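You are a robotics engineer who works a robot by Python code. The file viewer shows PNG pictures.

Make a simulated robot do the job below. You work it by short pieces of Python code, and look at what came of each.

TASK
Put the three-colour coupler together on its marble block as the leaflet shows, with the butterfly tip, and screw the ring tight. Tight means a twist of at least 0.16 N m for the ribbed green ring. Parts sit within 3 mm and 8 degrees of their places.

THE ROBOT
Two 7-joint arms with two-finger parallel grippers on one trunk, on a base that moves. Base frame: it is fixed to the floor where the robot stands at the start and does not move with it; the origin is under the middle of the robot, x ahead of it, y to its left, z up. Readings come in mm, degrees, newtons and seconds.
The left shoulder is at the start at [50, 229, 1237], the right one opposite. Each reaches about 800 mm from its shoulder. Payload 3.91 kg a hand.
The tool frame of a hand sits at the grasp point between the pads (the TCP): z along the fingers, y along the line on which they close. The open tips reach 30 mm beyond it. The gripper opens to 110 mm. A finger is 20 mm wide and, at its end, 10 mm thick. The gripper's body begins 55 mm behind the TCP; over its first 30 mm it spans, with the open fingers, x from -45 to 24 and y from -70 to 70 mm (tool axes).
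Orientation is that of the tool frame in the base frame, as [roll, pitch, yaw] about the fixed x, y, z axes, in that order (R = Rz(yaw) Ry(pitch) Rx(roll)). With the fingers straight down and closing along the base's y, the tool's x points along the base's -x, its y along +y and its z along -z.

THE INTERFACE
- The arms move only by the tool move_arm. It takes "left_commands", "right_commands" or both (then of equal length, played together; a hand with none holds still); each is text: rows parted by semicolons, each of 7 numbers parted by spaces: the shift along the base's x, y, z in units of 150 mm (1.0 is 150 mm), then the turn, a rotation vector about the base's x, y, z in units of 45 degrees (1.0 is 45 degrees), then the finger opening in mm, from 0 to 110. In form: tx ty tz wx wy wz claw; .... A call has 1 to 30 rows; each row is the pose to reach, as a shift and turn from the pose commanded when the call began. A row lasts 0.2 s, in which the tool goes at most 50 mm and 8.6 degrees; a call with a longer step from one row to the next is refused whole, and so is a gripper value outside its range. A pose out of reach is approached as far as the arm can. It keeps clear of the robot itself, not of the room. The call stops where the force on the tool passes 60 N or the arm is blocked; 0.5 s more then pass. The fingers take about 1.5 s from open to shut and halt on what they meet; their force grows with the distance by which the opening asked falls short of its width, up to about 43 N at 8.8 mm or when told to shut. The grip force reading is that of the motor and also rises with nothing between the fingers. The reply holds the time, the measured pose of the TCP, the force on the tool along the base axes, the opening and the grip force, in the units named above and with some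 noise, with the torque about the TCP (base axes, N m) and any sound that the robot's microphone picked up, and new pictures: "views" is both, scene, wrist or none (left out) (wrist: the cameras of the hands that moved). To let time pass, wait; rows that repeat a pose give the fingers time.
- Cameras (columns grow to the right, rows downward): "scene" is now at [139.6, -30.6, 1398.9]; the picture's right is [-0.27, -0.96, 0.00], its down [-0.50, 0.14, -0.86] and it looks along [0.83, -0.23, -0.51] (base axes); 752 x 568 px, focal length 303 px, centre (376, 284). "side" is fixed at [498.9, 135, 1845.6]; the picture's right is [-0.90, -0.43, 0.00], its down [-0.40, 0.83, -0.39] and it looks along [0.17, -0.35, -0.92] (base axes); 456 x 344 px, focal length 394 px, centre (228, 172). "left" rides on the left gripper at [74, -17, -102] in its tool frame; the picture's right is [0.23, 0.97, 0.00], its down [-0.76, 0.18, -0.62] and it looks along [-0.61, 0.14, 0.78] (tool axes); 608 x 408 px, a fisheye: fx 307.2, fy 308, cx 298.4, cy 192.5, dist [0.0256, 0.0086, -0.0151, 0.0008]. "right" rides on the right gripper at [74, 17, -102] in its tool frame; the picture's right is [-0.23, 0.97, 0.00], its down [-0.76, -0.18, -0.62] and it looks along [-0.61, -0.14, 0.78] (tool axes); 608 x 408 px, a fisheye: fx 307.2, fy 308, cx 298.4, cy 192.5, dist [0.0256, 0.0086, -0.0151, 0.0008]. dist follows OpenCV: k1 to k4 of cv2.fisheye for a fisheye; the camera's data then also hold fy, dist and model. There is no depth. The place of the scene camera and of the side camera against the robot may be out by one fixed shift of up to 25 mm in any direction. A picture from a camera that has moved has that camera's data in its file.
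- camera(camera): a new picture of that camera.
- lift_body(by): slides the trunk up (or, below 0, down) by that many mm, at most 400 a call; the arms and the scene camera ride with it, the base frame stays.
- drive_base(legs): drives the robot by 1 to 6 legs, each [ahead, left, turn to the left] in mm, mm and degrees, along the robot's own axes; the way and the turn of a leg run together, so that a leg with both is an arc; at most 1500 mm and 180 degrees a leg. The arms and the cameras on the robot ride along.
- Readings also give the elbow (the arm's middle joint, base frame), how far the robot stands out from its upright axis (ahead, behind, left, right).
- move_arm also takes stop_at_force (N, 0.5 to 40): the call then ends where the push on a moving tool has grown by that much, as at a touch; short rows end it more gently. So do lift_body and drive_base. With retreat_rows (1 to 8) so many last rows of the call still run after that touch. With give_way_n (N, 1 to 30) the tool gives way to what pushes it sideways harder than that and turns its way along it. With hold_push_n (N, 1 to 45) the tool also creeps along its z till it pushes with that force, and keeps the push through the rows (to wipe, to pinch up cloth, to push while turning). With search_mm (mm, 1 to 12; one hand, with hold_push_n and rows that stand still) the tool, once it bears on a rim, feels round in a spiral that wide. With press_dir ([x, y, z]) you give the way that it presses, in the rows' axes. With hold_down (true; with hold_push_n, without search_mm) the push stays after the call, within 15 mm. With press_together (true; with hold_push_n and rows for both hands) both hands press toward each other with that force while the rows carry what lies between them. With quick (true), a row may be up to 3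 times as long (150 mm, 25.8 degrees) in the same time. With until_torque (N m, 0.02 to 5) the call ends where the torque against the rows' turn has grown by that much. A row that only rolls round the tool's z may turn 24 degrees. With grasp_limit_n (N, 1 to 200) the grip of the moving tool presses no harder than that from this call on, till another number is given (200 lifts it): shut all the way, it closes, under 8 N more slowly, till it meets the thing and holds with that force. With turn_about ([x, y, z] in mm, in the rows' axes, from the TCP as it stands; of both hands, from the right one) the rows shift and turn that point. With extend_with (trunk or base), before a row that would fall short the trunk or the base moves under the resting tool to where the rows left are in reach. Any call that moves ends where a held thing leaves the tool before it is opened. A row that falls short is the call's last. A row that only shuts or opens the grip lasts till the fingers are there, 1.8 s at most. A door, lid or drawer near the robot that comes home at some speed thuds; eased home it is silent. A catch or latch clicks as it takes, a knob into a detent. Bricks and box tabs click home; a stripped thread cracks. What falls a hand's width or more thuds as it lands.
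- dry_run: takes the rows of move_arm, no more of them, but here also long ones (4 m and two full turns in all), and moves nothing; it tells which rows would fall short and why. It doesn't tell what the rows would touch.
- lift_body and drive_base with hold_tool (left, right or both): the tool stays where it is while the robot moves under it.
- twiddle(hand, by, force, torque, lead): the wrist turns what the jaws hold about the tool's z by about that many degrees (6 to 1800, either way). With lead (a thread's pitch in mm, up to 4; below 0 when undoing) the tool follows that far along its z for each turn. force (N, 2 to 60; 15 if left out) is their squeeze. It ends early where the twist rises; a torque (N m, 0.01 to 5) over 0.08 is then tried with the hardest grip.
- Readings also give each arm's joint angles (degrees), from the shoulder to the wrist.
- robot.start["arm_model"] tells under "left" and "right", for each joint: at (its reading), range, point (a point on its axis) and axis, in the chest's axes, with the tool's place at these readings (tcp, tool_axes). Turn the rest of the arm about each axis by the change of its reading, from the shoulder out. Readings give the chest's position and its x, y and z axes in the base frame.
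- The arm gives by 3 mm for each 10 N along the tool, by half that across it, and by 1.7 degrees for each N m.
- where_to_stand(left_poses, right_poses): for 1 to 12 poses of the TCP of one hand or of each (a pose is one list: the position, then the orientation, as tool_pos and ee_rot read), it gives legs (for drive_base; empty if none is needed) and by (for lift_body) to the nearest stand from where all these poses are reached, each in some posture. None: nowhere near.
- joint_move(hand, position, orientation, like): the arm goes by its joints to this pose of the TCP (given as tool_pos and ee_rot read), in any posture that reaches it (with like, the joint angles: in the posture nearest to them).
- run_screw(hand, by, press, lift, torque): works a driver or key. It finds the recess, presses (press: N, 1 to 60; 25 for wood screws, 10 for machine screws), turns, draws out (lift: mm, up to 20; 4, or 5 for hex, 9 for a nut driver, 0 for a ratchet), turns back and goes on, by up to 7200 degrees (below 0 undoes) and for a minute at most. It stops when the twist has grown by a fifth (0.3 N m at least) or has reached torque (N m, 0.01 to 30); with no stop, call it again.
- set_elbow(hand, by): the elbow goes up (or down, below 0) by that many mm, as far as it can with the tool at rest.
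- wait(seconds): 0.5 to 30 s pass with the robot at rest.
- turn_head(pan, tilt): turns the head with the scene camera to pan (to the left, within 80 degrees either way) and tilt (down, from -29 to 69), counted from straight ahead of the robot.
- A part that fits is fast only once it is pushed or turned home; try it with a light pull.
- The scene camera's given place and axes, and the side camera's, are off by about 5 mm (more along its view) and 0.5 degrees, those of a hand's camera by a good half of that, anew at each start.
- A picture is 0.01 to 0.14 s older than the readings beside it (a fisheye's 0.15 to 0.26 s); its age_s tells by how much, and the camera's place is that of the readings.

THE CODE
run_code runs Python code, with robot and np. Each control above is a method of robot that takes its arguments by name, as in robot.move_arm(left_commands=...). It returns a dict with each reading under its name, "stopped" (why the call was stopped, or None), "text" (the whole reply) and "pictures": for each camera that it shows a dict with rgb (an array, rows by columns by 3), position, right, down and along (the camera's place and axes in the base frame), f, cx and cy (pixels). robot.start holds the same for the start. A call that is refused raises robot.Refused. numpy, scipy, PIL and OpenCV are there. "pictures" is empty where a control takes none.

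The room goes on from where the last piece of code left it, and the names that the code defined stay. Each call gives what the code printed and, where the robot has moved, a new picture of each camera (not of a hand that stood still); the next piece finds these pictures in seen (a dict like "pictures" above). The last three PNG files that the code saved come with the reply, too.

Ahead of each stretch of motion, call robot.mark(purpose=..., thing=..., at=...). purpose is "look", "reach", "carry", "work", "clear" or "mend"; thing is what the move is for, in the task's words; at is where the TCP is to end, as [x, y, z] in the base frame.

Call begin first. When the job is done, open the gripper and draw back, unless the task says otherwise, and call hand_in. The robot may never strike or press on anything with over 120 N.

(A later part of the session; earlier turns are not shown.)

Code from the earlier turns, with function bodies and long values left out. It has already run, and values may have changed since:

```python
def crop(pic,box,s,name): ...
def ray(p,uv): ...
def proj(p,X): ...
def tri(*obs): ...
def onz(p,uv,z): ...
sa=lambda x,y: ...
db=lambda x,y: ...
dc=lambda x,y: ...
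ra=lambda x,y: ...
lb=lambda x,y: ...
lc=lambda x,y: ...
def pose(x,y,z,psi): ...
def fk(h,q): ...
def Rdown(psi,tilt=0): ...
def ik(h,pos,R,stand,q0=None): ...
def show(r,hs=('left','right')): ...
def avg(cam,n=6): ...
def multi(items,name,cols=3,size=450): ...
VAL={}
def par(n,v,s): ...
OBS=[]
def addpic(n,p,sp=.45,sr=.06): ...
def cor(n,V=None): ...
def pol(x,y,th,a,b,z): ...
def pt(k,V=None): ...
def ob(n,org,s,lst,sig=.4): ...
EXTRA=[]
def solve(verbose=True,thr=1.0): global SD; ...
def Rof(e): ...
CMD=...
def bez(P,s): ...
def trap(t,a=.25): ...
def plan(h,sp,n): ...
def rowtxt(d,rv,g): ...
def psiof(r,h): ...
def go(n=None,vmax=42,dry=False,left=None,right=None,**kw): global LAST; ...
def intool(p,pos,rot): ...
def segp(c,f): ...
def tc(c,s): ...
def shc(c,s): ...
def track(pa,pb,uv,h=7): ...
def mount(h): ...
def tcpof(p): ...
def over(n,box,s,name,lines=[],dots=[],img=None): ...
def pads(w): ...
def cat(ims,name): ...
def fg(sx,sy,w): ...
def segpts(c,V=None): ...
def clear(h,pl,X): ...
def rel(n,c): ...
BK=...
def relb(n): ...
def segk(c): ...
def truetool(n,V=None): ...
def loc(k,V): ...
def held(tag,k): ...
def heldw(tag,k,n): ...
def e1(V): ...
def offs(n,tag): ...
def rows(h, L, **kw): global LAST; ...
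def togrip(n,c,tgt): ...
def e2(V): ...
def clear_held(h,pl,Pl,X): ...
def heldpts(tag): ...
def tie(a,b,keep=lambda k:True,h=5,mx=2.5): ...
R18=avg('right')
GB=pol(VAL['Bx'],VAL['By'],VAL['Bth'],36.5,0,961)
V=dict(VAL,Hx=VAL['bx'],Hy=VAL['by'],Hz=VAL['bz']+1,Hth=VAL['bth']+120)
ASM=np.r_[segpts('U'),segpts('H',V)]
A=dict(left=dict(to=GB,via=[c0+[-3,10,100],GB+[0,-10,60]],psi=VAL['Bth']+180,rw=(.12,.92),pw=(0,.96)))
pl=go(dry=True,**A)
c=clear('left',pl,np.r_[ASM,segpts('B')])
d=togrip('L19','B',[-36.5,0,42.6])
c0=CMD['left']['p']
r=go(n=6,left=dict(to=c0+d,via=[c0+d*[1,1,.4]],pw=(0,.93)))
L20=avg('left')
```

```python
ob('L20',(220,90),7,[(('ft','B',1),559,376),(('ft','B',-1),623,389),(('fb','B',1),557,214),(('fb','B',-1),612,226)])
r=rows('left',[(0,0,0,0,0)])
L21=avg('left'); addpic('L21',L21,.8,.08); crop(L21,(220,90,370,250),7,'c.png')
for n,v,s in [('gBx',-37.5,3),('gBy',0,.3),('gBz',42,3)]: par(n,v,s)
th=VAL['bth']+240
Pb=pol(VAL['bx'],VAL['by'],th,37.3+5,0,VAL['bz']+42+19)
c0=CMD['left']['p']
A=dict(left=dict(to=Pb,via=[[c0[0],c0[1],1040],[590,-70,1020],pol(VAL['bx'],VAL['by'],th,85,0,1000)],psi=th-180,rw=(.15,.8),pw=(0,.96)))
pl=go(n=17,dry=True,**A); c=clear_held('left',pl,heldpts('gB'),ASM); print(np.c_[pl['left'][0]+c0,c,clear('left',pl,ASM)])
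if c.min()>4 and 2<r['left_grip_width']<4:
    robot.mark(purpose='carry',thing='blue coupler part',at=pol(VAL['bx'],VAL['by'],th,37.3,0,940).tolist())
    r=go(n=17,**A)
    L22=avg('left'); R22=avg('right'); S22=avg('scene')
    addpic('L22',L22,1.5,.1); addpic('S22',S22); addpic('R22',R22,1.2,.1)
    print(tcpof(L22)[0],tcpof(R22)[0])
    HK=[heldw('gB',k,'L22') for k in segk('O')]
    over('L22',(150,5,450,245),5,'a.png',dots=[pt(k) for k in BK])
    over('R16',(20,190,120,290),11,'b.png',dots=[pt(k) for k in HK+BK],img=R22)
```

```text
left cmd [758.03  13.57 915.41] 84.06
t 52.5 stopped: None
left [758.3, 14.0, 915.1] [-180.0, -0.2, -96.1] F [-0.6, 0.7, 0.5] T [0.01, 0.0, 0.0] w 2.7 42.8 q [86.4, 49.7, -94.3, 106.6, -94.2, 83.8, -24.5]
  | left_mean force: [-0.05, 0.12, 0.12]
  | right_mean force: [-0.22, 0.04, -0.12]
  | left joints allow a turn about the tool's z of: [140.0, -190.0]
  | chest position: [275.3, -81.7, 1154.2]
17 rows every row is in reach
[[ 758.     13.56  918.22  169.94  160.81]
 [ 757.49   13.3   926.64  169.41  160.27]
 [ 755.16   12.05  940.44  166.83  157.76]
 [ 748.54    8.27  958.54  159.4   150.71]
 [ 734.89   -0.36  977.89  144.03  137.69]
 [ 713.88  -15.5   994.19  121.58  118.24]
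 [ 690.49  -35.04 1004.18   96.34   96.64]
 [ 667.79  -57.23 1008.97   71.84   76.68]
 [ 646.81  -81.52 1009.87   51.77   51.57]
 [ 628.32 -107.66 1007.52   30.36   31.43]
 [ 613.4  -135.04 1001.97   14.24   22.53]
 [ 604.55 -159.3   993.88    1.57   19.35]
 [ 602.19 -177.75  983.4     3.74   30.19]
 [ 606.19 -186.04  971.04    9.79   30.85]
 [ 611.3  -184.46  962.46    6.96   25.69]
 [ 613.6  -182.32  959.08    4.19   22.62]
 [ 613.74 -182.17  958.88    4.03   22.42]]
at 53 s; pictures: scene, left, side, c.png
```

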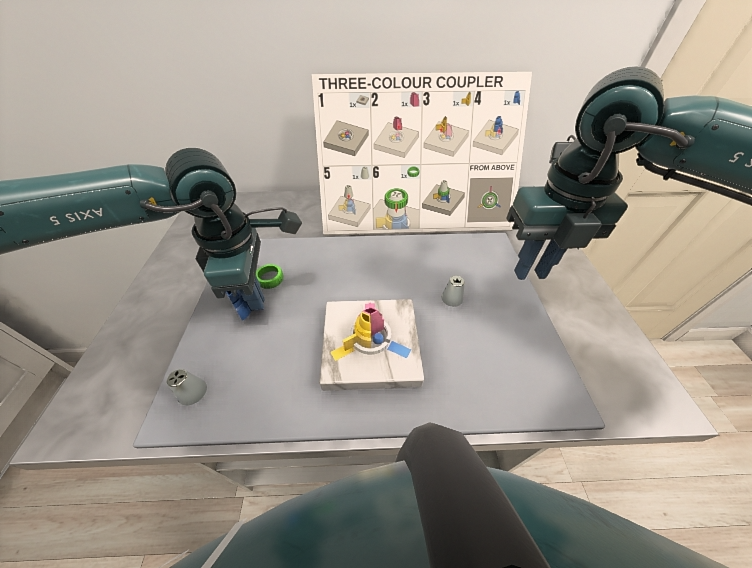

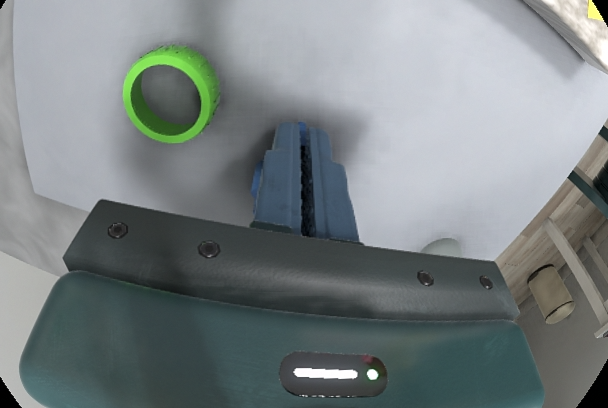

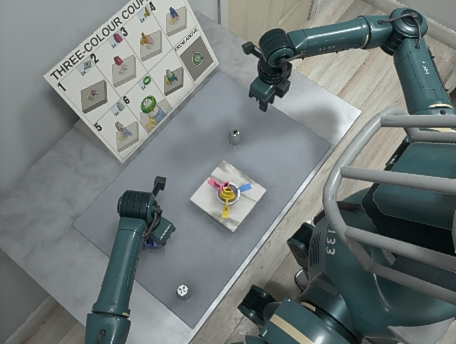

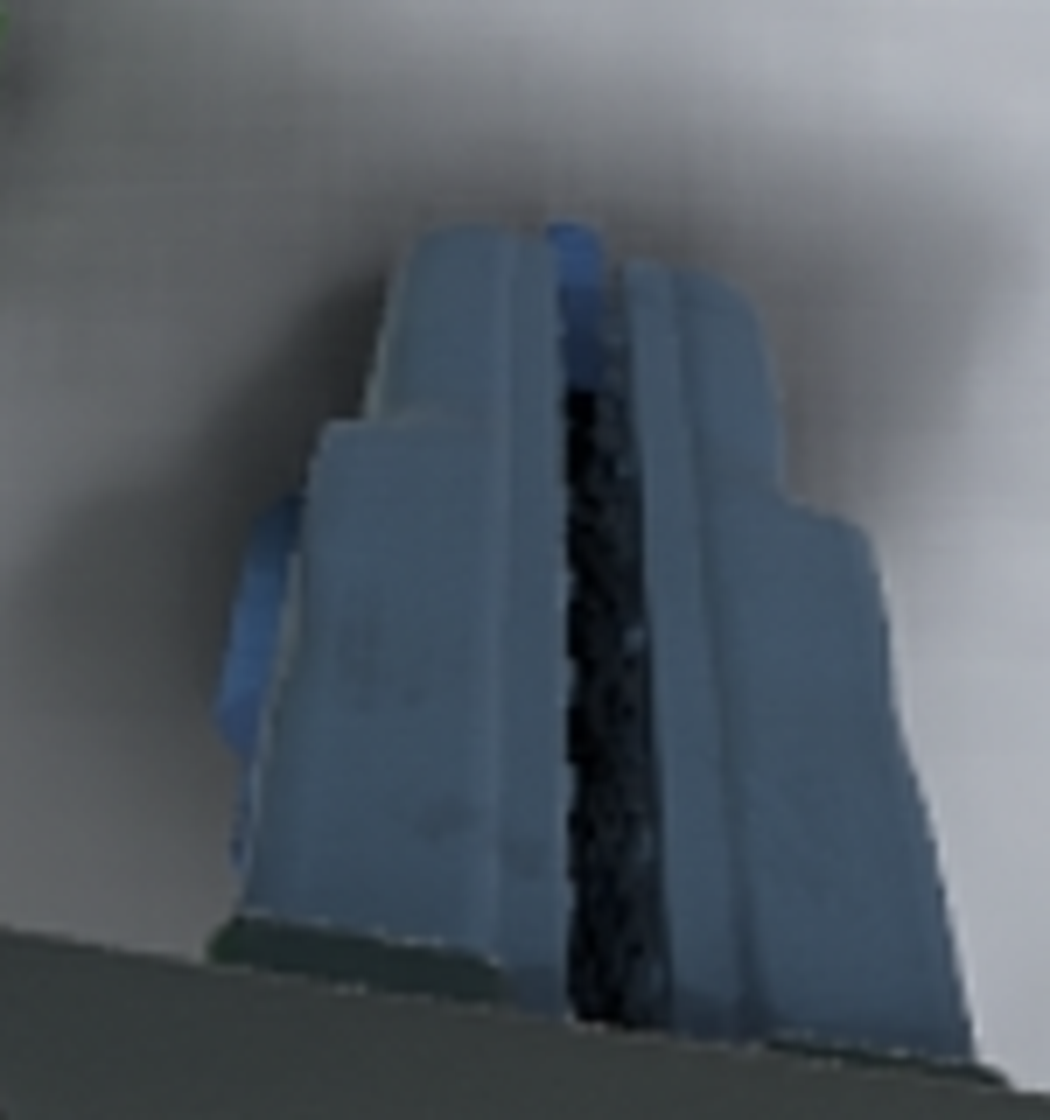

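```python
ob('LT',(220,90),7,[(held('gB',('fb','O',1)),548,217),(held('gB',('fb','O',-1)),602,228),(held('gB',('ft','O',-1)),609,397),(held('gB',('sc','O',1)),253,528),(held('gB',shc('O',1)),213,725)])
def e3(V):
    t,Rm=truetool('L21',V); return (t+Rm@[V['gBx'],V['gBy'],V['gBz']]-[V['Bx'],V['By'],V['mz']])/[.5,.3,.3]
EXTRA.append(e3); solve(False); print([round(VAL['gB'+a],2) for a in 'xyz'])
Pb=pol(VAL['bx'],VAL['by'],th,-VAL['gBx']+5,0,VAL['bz']+VAL['gBz']+19)
A=dict(left=dict(to=Pb,via=[[c0[0],c0[1],1030],[600,-120,1050],pol(VAL['bx'],VAL['by'],th,80,4,1030)],psi=th-180,rw=(.15,.75),pw=(0,.95)))
pl=go(n=18,dry=True,**A); c=clear_held('left',pl,heldpts('gB'),ASM); print(np.c_[pl['left'][0]+c0,c,clear('left',pl,ASM)])
if c.min()>3.5 and c[:-4].min()>8:
    robot.mark(purpose='carry',thing='blue coupler part',at=pol(VAL['bx'],VAL['by'],th,37.3,0,940).tolist())
    r=go(n=18,**A)
    L22=avg('left'); R22=avg('right'); S22=avg('scene')
    addpic('L22',L22,1.5,.1); addpic('S22',S22); addpic('R22',R22,1.2,.1)
    print(tcpof(L22)[0],tcpof(R22)[0])
    HK=[heldw('gB',k,'L22') for k in segk('O')]
    over('L22',(150,5,450,245),5,'a.png',dots=[pt(k) for k in BK])
    over('R16',(20,190,150,290),10,'b.png',dots=[pt(k) for k in HK+BK],img=R22)
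```

```text
[np.float64(-37.34), np.float64(-0.19), np.float64(41.33)]
18 rows every row is in reach
[[ 758.     13.55  918.08  169.95  160.8 ]
 [ 757.5    13.12  926.06  169.3   160.16]
 [ 755.33   11.23  939.08  166.41  157.29]
 [ 749.6     6.13  956.08  158.66  149.82]
 [ 738.67   -4.    974.86  143.98  137.03]
 [ 722.1   -20.13  992.87  123.77  119.51]
 [ 702.29  -40.61 1007.28  101.54  100.68]
 [ 681.98  -63.12 1017.33   79.93   81.61]
 [ 661.94  -87.18 1023.62   56.12   60.14]
 [ 642.75 -112.59 1026.16   38.63   46.72]
 [ 625.18 -139.16 1024.18   32.58   43.49]
 [ 611.7  -164.36 1015.91   23.91   37.77]
 [ 605.81 -182.02 1000.43   10.7    36.43]
 [ 607.16 -187.45  982.34   11.14   33.15]
 [ 610.36 -185.88  968.96    8.8    27.64]
 [ 612.65 -183.39  961.12    5.64   23.97]
 [ 613.53 -182.24  958.26    4.32   22.63]
 [ 613.54 -182.23  958.24    4.32   22.62]]
left cmd [ 613.54 -182.23  958.24] 47.61 err [2.36 1.03 0.16] -0.11
t 56.2 stopped: None
left [615.9, -181.2, 958.4] [-180.0, 0.0, -132.5] F [-0.2, 0.9, -0.2] T [0.02, -0.01, 0.02] w 2.7 42.6 q [91.7, 14.7, -92.7, 108.7, -89.1, 87.2, -24.0]
  | left joints allow a turn about the tool's z of: [140.0, -200.0]
  | chest position: [275.2, -81.7, 1154.7]
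[ 615.24 -181.89  959.01] [ 647.7  -394.99  990.81]
at 56 s; pictures: scene, left, side, a.png, b.png
```

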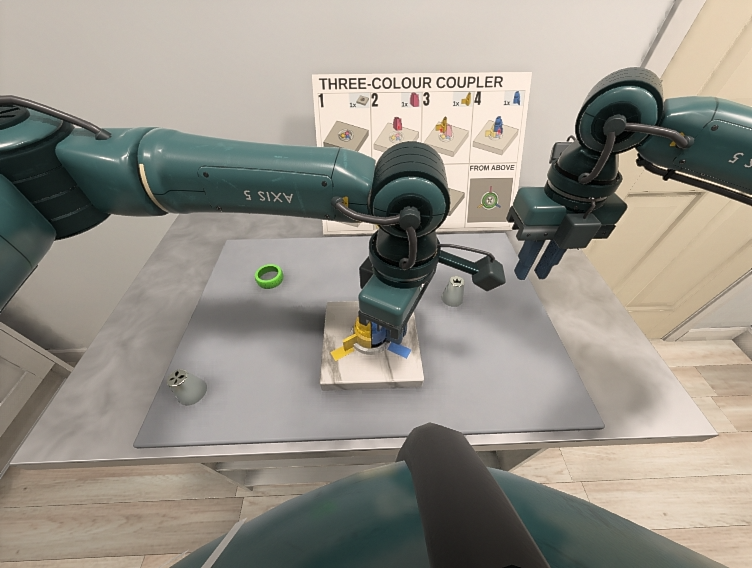

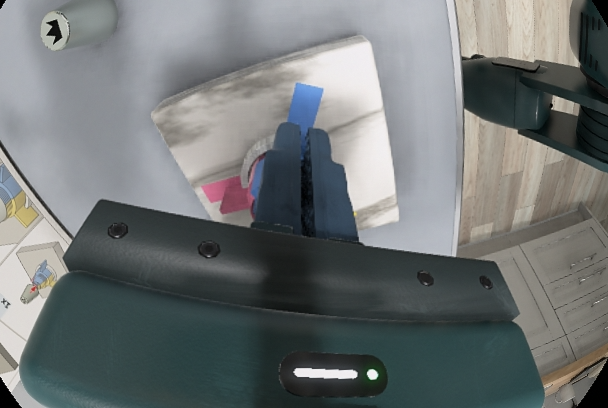

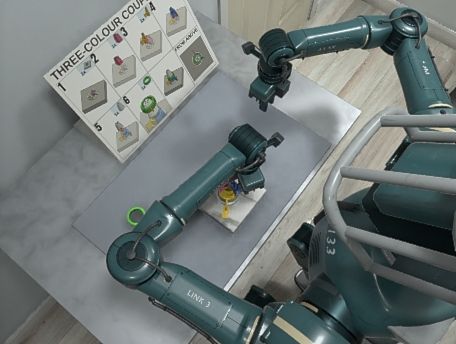

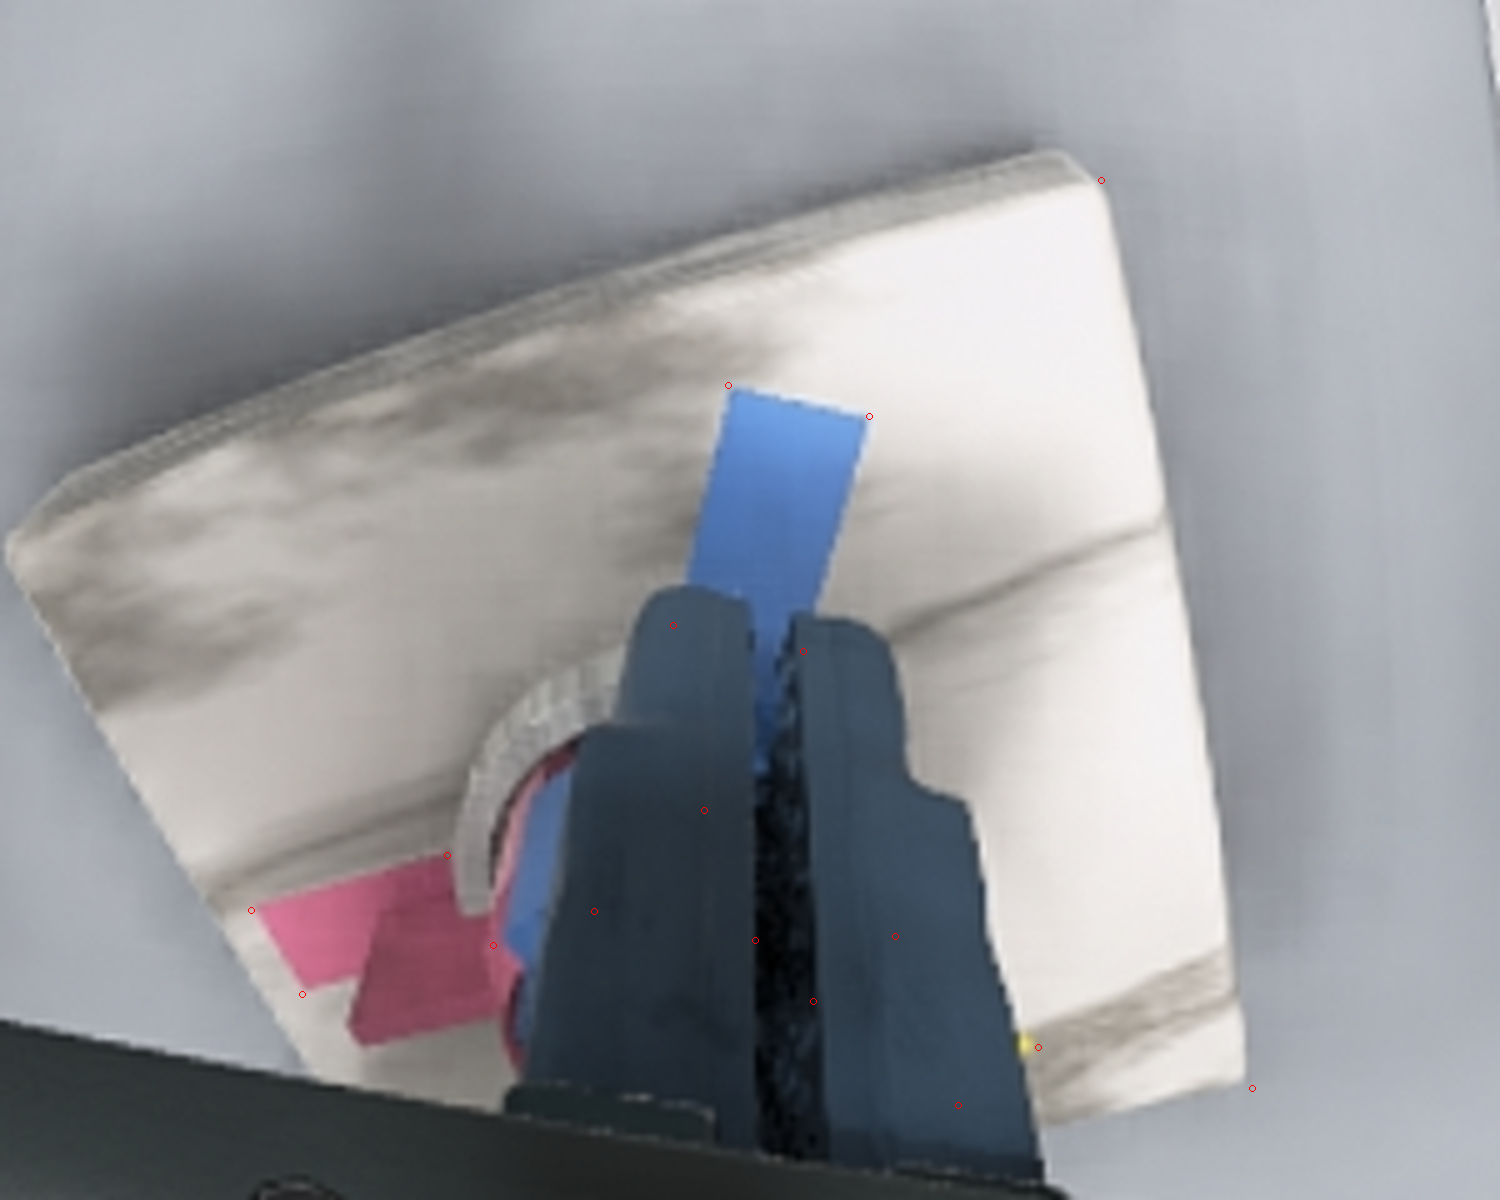

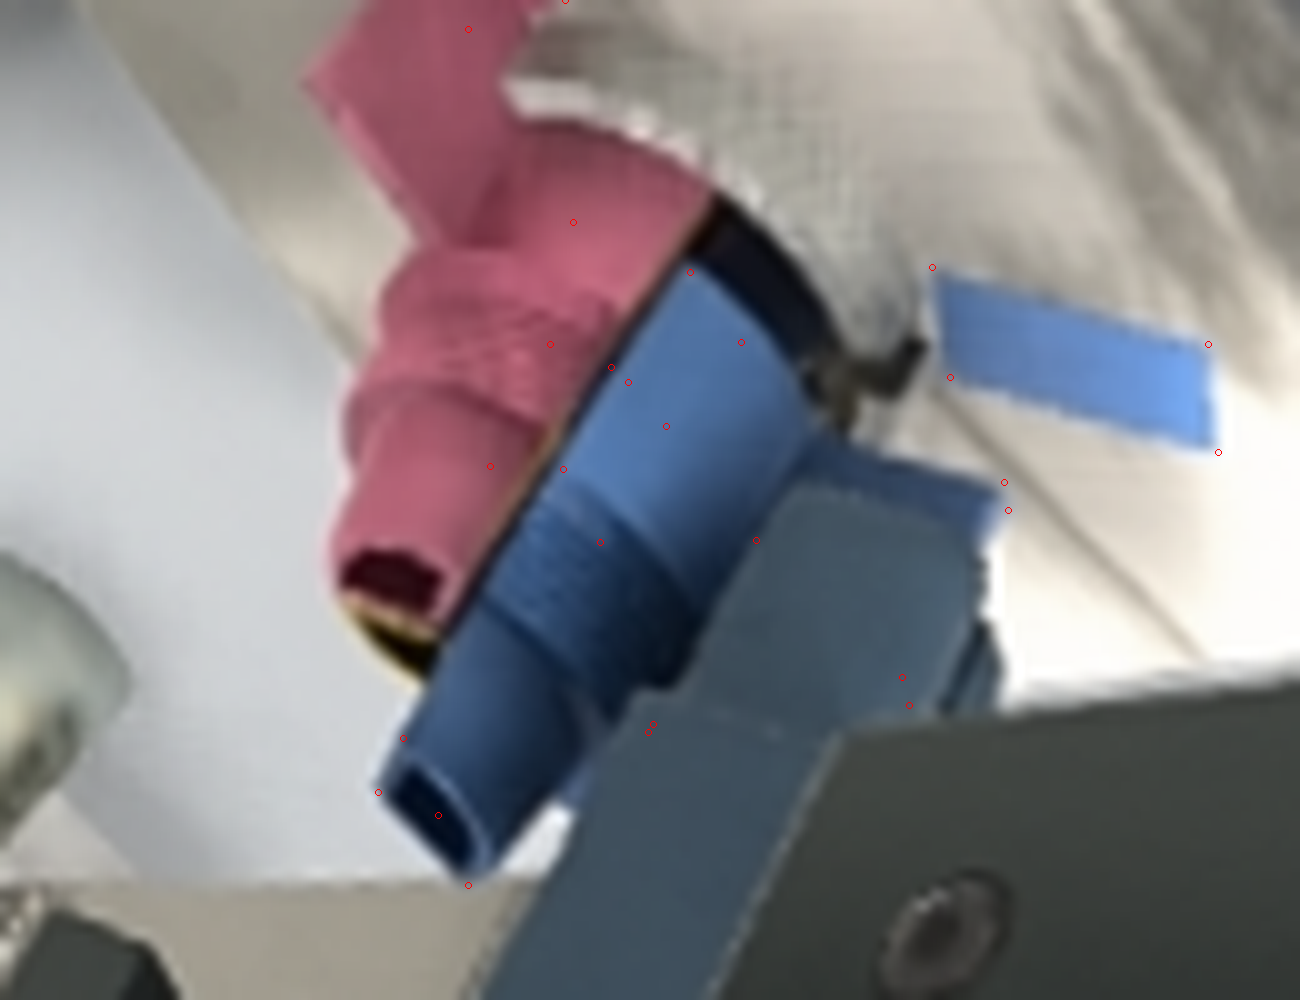

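```python
ob('L22',(150,5),5,[(('t2','B',1),730,385),(('t2','B',-1),871,417),(('t2','P',-1),254,905),(('t2','P',1),305,991),(('t1','P',-1),450,851),(('t2','Y',1),1036,1044)],.3)
ob('L22',(150,5),5,[(('cor',-1,1),1249,1082),(('cor',-1,-1),1101,183),(('cor',1,-1),0,545)],.7)
ob('L22',(150,5),5,[(('ft','U',-1),345,1024),(('ft','U',1),360,1049),(('fb','U',-1),388,907)],.4)
ob('R22',(20,190),10,[(heldw('gB',('sc','O',1),'L22'),688,260),(heldw('gB',('fb','O',1),'L22'),1003,486),(heldw('gB',('apext','O'),'L22'),373,791),(heldw('gB',tc('O',-1),'L22'),472,884),(heldw('gB',('hole','O'),'L22'),434,815),(heldw('gB',shc('O',1),'L22'),560,466)],.5)
ob('R22',(20,190),10,[(('t1','B',1),933,270),(('t1','B',-1),946,378),(('t2','B',1),1210,347),(('t2','B',-1),1217,454),(('ft','U',1),302,85),(('hole','U'),391,580)],.4)
tie('R13','R22',lambda k:k[:2]==('t2','P'),mx=1.2)
solve(False); d=offs('L22','gB'); print(d,[round(VAL['gB'+a],2) for a in 'xyz'],rel('L22','Y')[::2],[round(VAL['U'+a]-VAL['b'+a],2) for a in ('x','y','z','th')])
for o in OBS:
    if o[0][1:]=='22': print(o[0],proj(cor(o[0]),pt(o[1]))-o[2],end=' ')
d=d+[-.3,-.3,0]
if np.linalg.norm(d[:2])<5.5:
    r=rows('left',[(d[0]*.6,d[1]*.6,-2,0,0),(d[0],d[1],-5,0,0)]+[(d[0],d[1],z,0,0) for z in np.linspace(-7.5,d[2]-2,7)],stop_at_force=5)
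    L23=avg('left'); R23=avg('right'); S23=avg('scene'); print(tcpof(L23)[0])
    V=dict(VAL,Hx=VAL['bx'],Hy=VAL['by'],Hz=VAL['bz'],Hth=VAL['bth']+240)
    over('R22',(20,190,150,290),10,'b.png',dots=[pt(k,V) for k in segk('H')+BK],img=R23)
```

```text
tie ('t2', 'P', 1) [-62.37  38.46]
  tie ('t2', 'P', -1) [-0.05 -0.51]
[  1.17   3.48 -19.89] [np.float64(-37.91), np.float64(-0.14), np.float64(42.29)] (array([ 615.15, -182.23,  960.05]), array([-179.97,   -0.03, -132.5 ])) [np.float64(-0.19), np.float64(-1.12), np.float64(0.94), np.float64(0.66)]
L22 [ 0.19 -0.02] L22 [-0.1  -0.21] L22 [0.1  0.25] L22 [ 0.08 -0.21] L22 [0.01 0.14] L22 [0.2 0. ] L22 [0.25 0.73] L22 [ 0.2  -0.03] L22 [-0.76  0.83] L22 [0.35 0.25] L22 [ 0.3  -0.07] L22 [-1.2  -0.03] R22 [-0.08  1.08] R22 [-0.21 -0.45] R22 [0.16 0.11] R22 [-0.77  0.13] R22 [ 0.09 -0.02] R22 [-0.09  0.24] R22 [-0.07 -0.16] R22 [ 0.41 -0.02] R22 [-0.17 -0.16] R22 [ 0.09 -0.07] R22 [ 0.03 -0.36] R22 [ 0.59 -0.29] R22 [-0.33  0.29] left cmd [ 616.  -178.7  941.9] 47.5
t 58.6 stopped: stopped in row 9 (left hand): the force on the tool changed by as much as was asked; the commanded pose now lies on the row's line, as far along as the tool got
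left [616.0, -178.7, 941.9] [-179.8, 0.0, -132.5] F [2.5, -1.8, 1.1] T [-0.04, -0.08, -0.03] w 2.7 42.8 q [90.2, 15.0, -94.3, 109.3, -91.4, 85.9, -23.8]
  | left joints allow a turn about the tool's z of: [140.0, -200.0]
  | chest position: [275.4, -81.8, 1154.7]
  | stopped in row 9 (left hand): the force on the tool changed by as much as was asked; the commanded pose now lies on the row's line, as far along as the tool got
[ 616.07 -178.21  942.35]
at 59 s; pictures: scene, left, side, b.png
```

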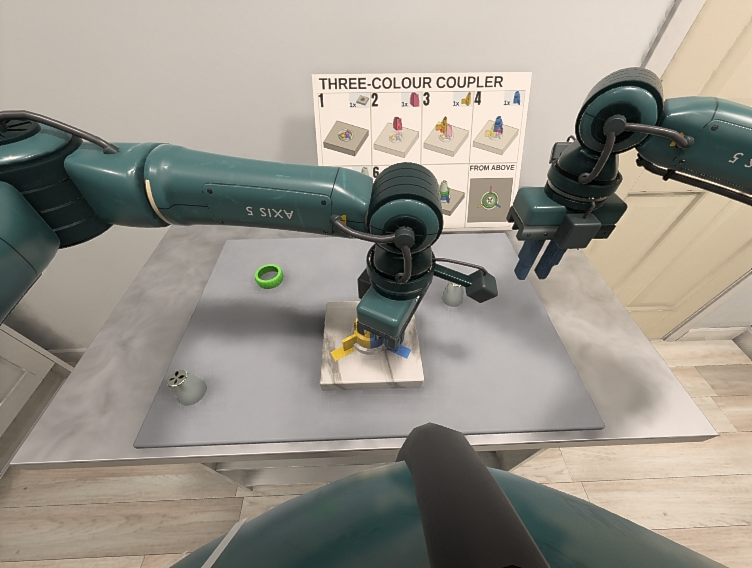

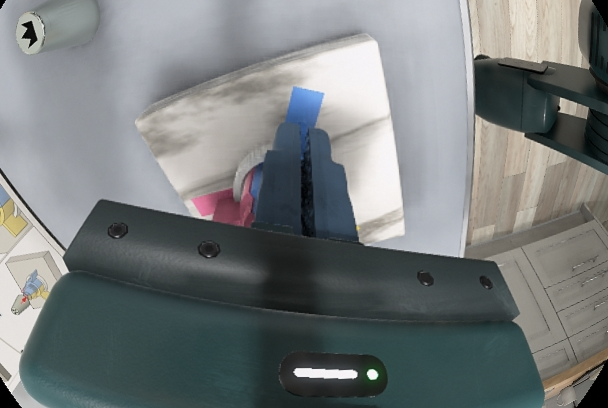

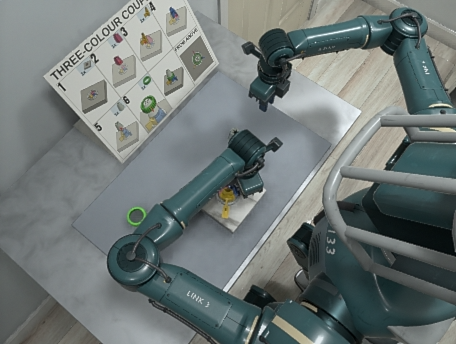

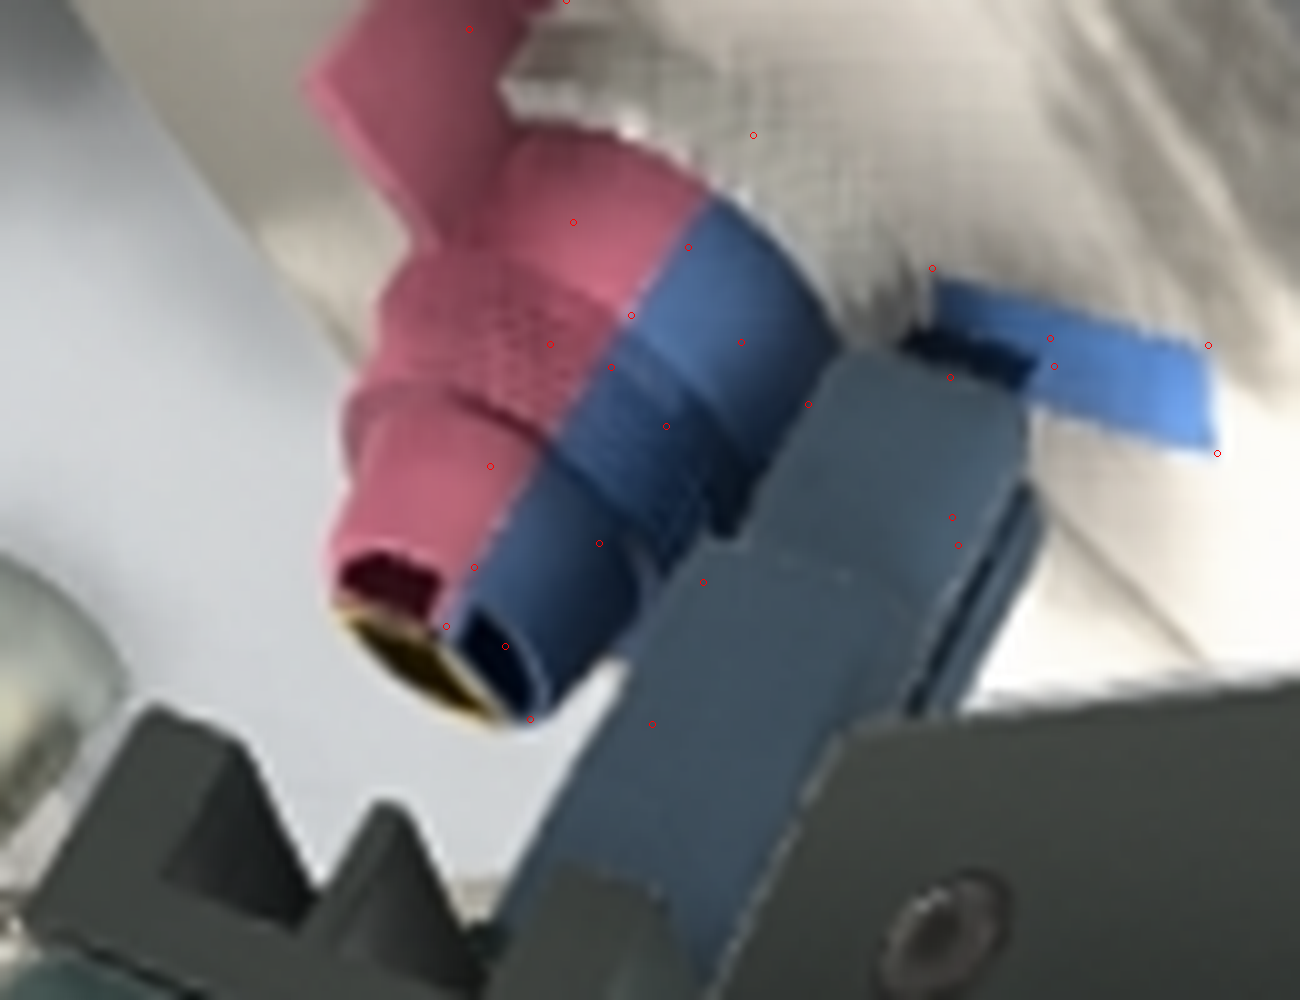

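```python
r=rows('left',[(0.4,-.3,-2,0,0),(0.4,-.3,-4,0,0),(0.4,-.3,-4,0,0)]); print(tcpof(avg('left',1))[0])
R24=avg('right'); over('R22',(20,190,150,290),8,'b.png',dots=[pt(k,V) for k in segk('H')],img=R24)
# butterfly tip from its four holes
for n,v,s in [('Tx',634,20),('Ty',110,20),('TH',45,6),('Tth',-50,30),('wa',3,3),('wb',4,3),('wc',-4,3),('wd',3,3)]: par(n,v,s)
def wing(big,s): return lambda V: pol(V['Tx'],V['Ty'],V['Tth'],V['wa' if big else 'wc'],s*V['wb' if big else 'wd'],V['mz']+V['TH'])
ob('L1',(450,-10),500/70,[(wing(1,-1),332,274),(wing(1,1),372,343),(wing(0,-1),386,238),(wing(0,1),417,293)])
ob('L2',(457,-5),500/70,[(wing(1,-1),360,229),(wing(1,1),334,305),(wing(0,-1),409,261),(wing(0,1),388,320)])
ob('S1',(162,363),10,[(wing(1,1),160,115),(wing(1,-1),202,149),(wing(0,1),110,173),(wing(0,-1),149,198)])
solve(False); print({k:(round(VAL[k],2),round(SD[k],2)) for k in ['Tx','Ty','TH','Tth','wa','wb','wc','wd','mz','bz','bx','by']})
for o in OBS[-12:]: print(o[0],proj(cor(o[0]),pt(o[1]))-o[2],end=' ')
def circ(x,y,z,r,n=49): a=np.linspace(0,2*np.pi,n); return np.c_[x+r*np.cos(a),y+r*np.sin(a),0*a+z]
C=[circ(VAL['Tx'],VAL['Ty'],VAL['mz'],18.5),circ(VAL['Tx'],VAL['Ty'],VAL['mz']+VAL['TH'],12.5)]
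cat([over('L1',(450,-10,520,60),7,None,C),over('L2',(457,-5,527,65),7,None,C),over('S1',(162,363,212,413),10,None,C)],'a.png')
cat([over('L19',(395,190,465,260),7,None,C),over('R6',(65,230,125,290),8,None,C),over('D0',(168,276,198,306),16,None,C)],'c.png')
```

```text
left cmd [ 616.4 -179.   937.9] 47.5
t 59.2 stopped: None
left [615.8, -178.8, 941.8] [-179.7, 0.3, -132.5] F [3.0, -0.3, 12.3] T [0.11, -0.09, -0.02] w 2.7 43.0 q [90.2, 14.9, -94.4, 109.2, -91.6, 86.0, -23.8]
  | left joints allow a turn about the tool's z of: [140.0, -200.0]
  | chest position: [274.8, -81.5, 1155.0]
[ 615.87 -177.45  941.97]
{'Tx': (np.float64(633.64), np.float64(1.6)), 'Ty': (np.float64(102.61), np.float64(1.53)), 'TH': (np.float64(45.39), np.float64(0.6)), 'Tth': (np.float64(-42.71), np.float64(1.11)), 'wa': (np.float64(3.38), np.float64(2.11)), 'wb': (np.float64(4.46), np.float64(0.15)), 'wc': (np.float64(-4.28), np.float64(2.11)), 'wd': (np.float64(3.56), np.float64(0.15)), 'mz': (np.float64(873.37), np.float64(0.61)), 'bz': (np.float64(897.97), np.float64(0.59)), 'bx': (np.float64(642.12), np.float64(0.27)), 'by': (np.float64(-150.98), np.float64(0.28))}
L1 [-0.11 -0.13] L1 [ 0.02 -0.33] L1 [-0.15 -0.27] L1 [-0.   -0.37] L2 [0.11 0.17] L2 [-0.03  0.07] L2 [0.03 0.45] L2 [-0.04  0.46] S1 [-0.05  0.02] S1 [ 0.48 -0.29] S1 [ 0.22 -0.44] S1 [ 0.11 -0.41]
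at 59 s; pictures: scene, side, b.png, a.png, c.png
```

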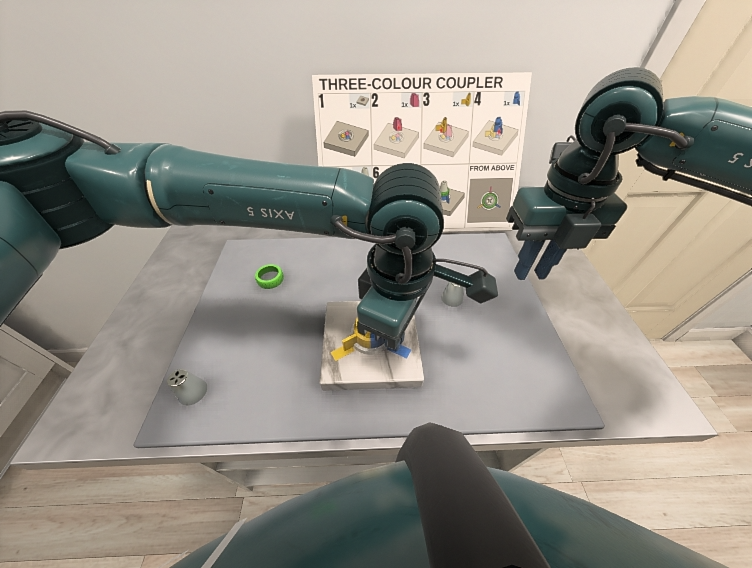

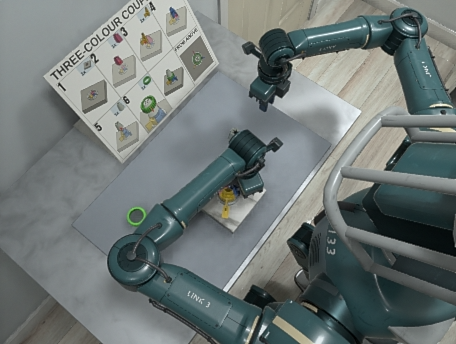

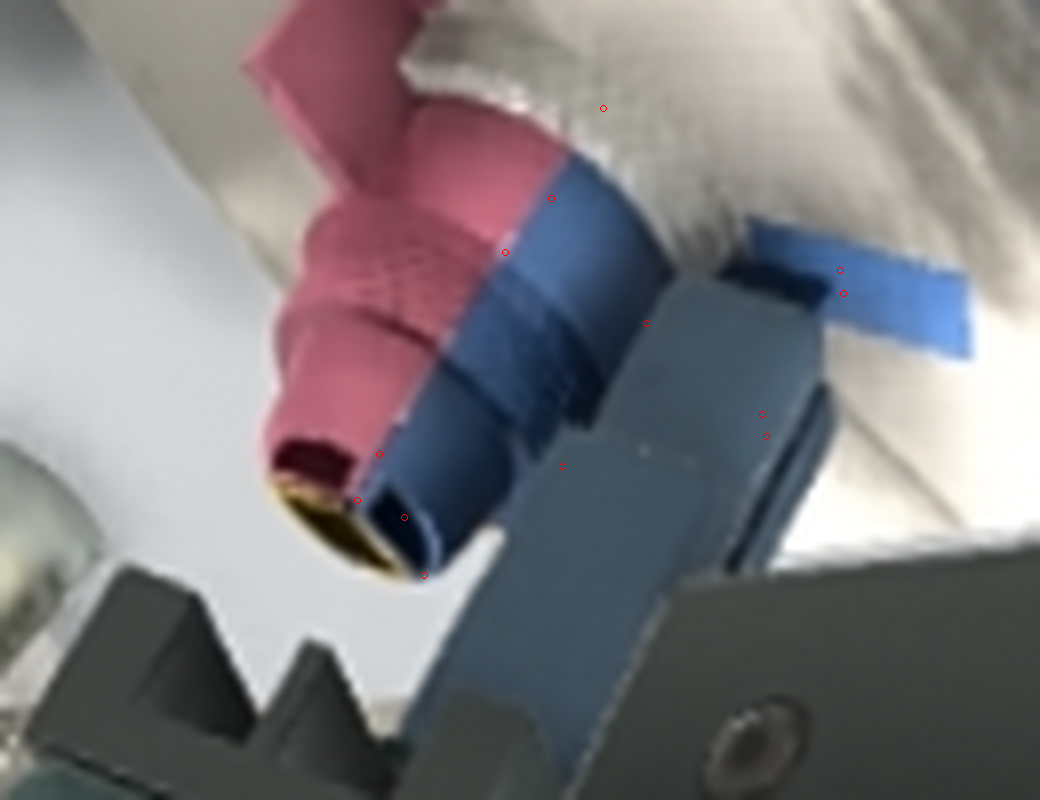

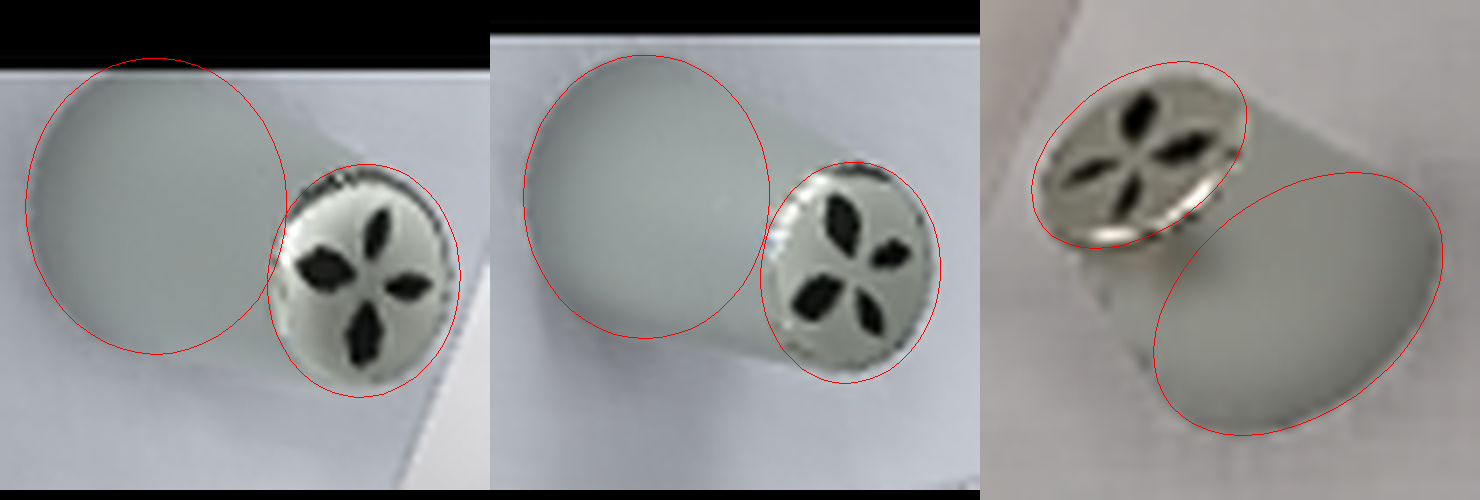

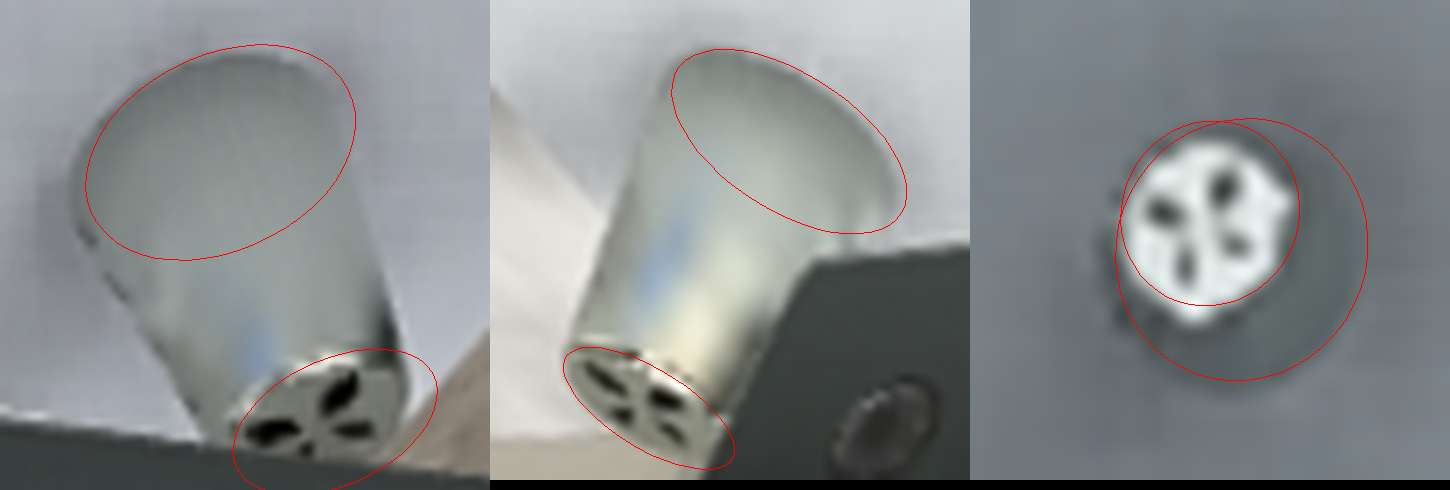

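```python
robot.mark(purpose='clear',thing='blue coupler part',at=[612,-180,1000])
r=rows('left',[(0.3,-.1,3.5,0,0),(0.3,-.1,3.5,0,20)])
c0=CMD['left']['p']
ASM=np.concatenate([segpts('H',dict(VAL,Hx=VAL['bx'],Hy=VAL['by'],Hz=VAL['bz']+1.5,Hth=VAL['bth']+a)) for a in(0,120,240)])
GT=np.array([VAL['Tx']+.5,VAL['Ty'],962])
TIP=np.concatenate([circ(VAL['Tx'],VAL['Ty'],VAL['mz']+z,18.3-z*.138,17) for z in(0,15,30,46)])
A=dict(left=dict(to=GT,via=[c0+[-4,-4,70],c0+[-15,-5,100],GT+[0,-5,60]],g=56,gat=.3,pw=(0,.95)))
pl=go(n=15,dry=True,**A); c=clear('left',pl,np.r_[ASM,TIP]); print(np.c_[pl['left'][0]+c0,c])
if c.min()>4.5 and r['left_grip_width']>17:
    robot.mark(purpose='reach',thing='butterfly tip',at=[float(GT[0]),float(GT[1]),919.5])
    r=go(n=15,**A)
    L25=avg('left'); R25=avg('right'); S25=avg('scene'); D25=avg('side'); addpic('L25',L25,1,.08); addpic('S25',S25); addpic('R25',R25,1.2,.1)
    C=[circ(VAL['Tx'],VAL['Ty'],VAL['mz'],18.2),circ(VAL['Tx'],VAL['Ty'],VAL['mz']+VAL['TH'],12)]
    over('L25',(230,60,380,200),8,'a.png',C)
    over('S25',(325,295,415,370),14,'b.png',[circ(VAL['bx'],VAL['by'],VAL['bz']+z,R) for z,R in((53,13.3),(38,19.5),(26,23))],dots=[pt(k) for k in BK])
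```

```text
left cmd [ 616.7 -179.1  941.4] 47.5
t 60.2 stopped: None
left [615.2, -176.7, 940.2] [179.8, 0.0, -132.5] F [0.2, 0.4, -0.4] T [0.01, -0.01, 0.04] w 19.8 0.1 q [90.0, 15.1, -94.4, 109.1, -91.3, 85.9, -24.0]
  | left joints allow a turn about the tool's z of: [140.0, -200.0]
  | chest position: [275.2, -81.7, 1154.7]
15 rows every row is in reach
[[ 616.47 -179.31  945.18    7.12]
 [ 615.69 -179.75  956.53    8.19]
 [ 614.18 -178.33  975.36   12.56]
 [ 612.65 -165.52  998.02   18.21]
 [ 613.15 -134.93 1012.47   31.2 ]
 [ 615.36  -97.56 1017.71   36.96]
 [ 618.29  -59.83 1017.83   56.64]
 [ 621.62  -22.26 1014.66   81.69]
 [ 625.17   14.93 1008.62   77.48]
 [ 628.65   49.43  999.79   54.48]
 [ 631.4    75.77  989.44   40.29]
 [ 633.23   93.18  978.18   30.5 ]
 [ 634.03  101.16  967.72   23.57]
 [ 634.14  102.59  962.24   20.28]
 [ 634.14  102.61  962.     20.14]]
left cmd [634.14 102.61 962.  ] 47.5 err [-1.84 -0.21  0.6 ] 0.0
t 63.6 stopped: None
left [632.3, 102.4, 962.6] [179.9, 0.0, -132.5] F [0.1, 0.6, 0.1] T [0.0, -0.01, 0.01] w 55.8 0.0 q [87.8, 75.9, -88.3, 138.9, -90.6, 90.2, -55.1]
  | left joints allow a turn about the tool's z of: [110.0, -220.0]
  | chest position: [276.7, -80.6, 1155.4]
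at 64 s; pictures: scene, left, side, a.png, b.png
```

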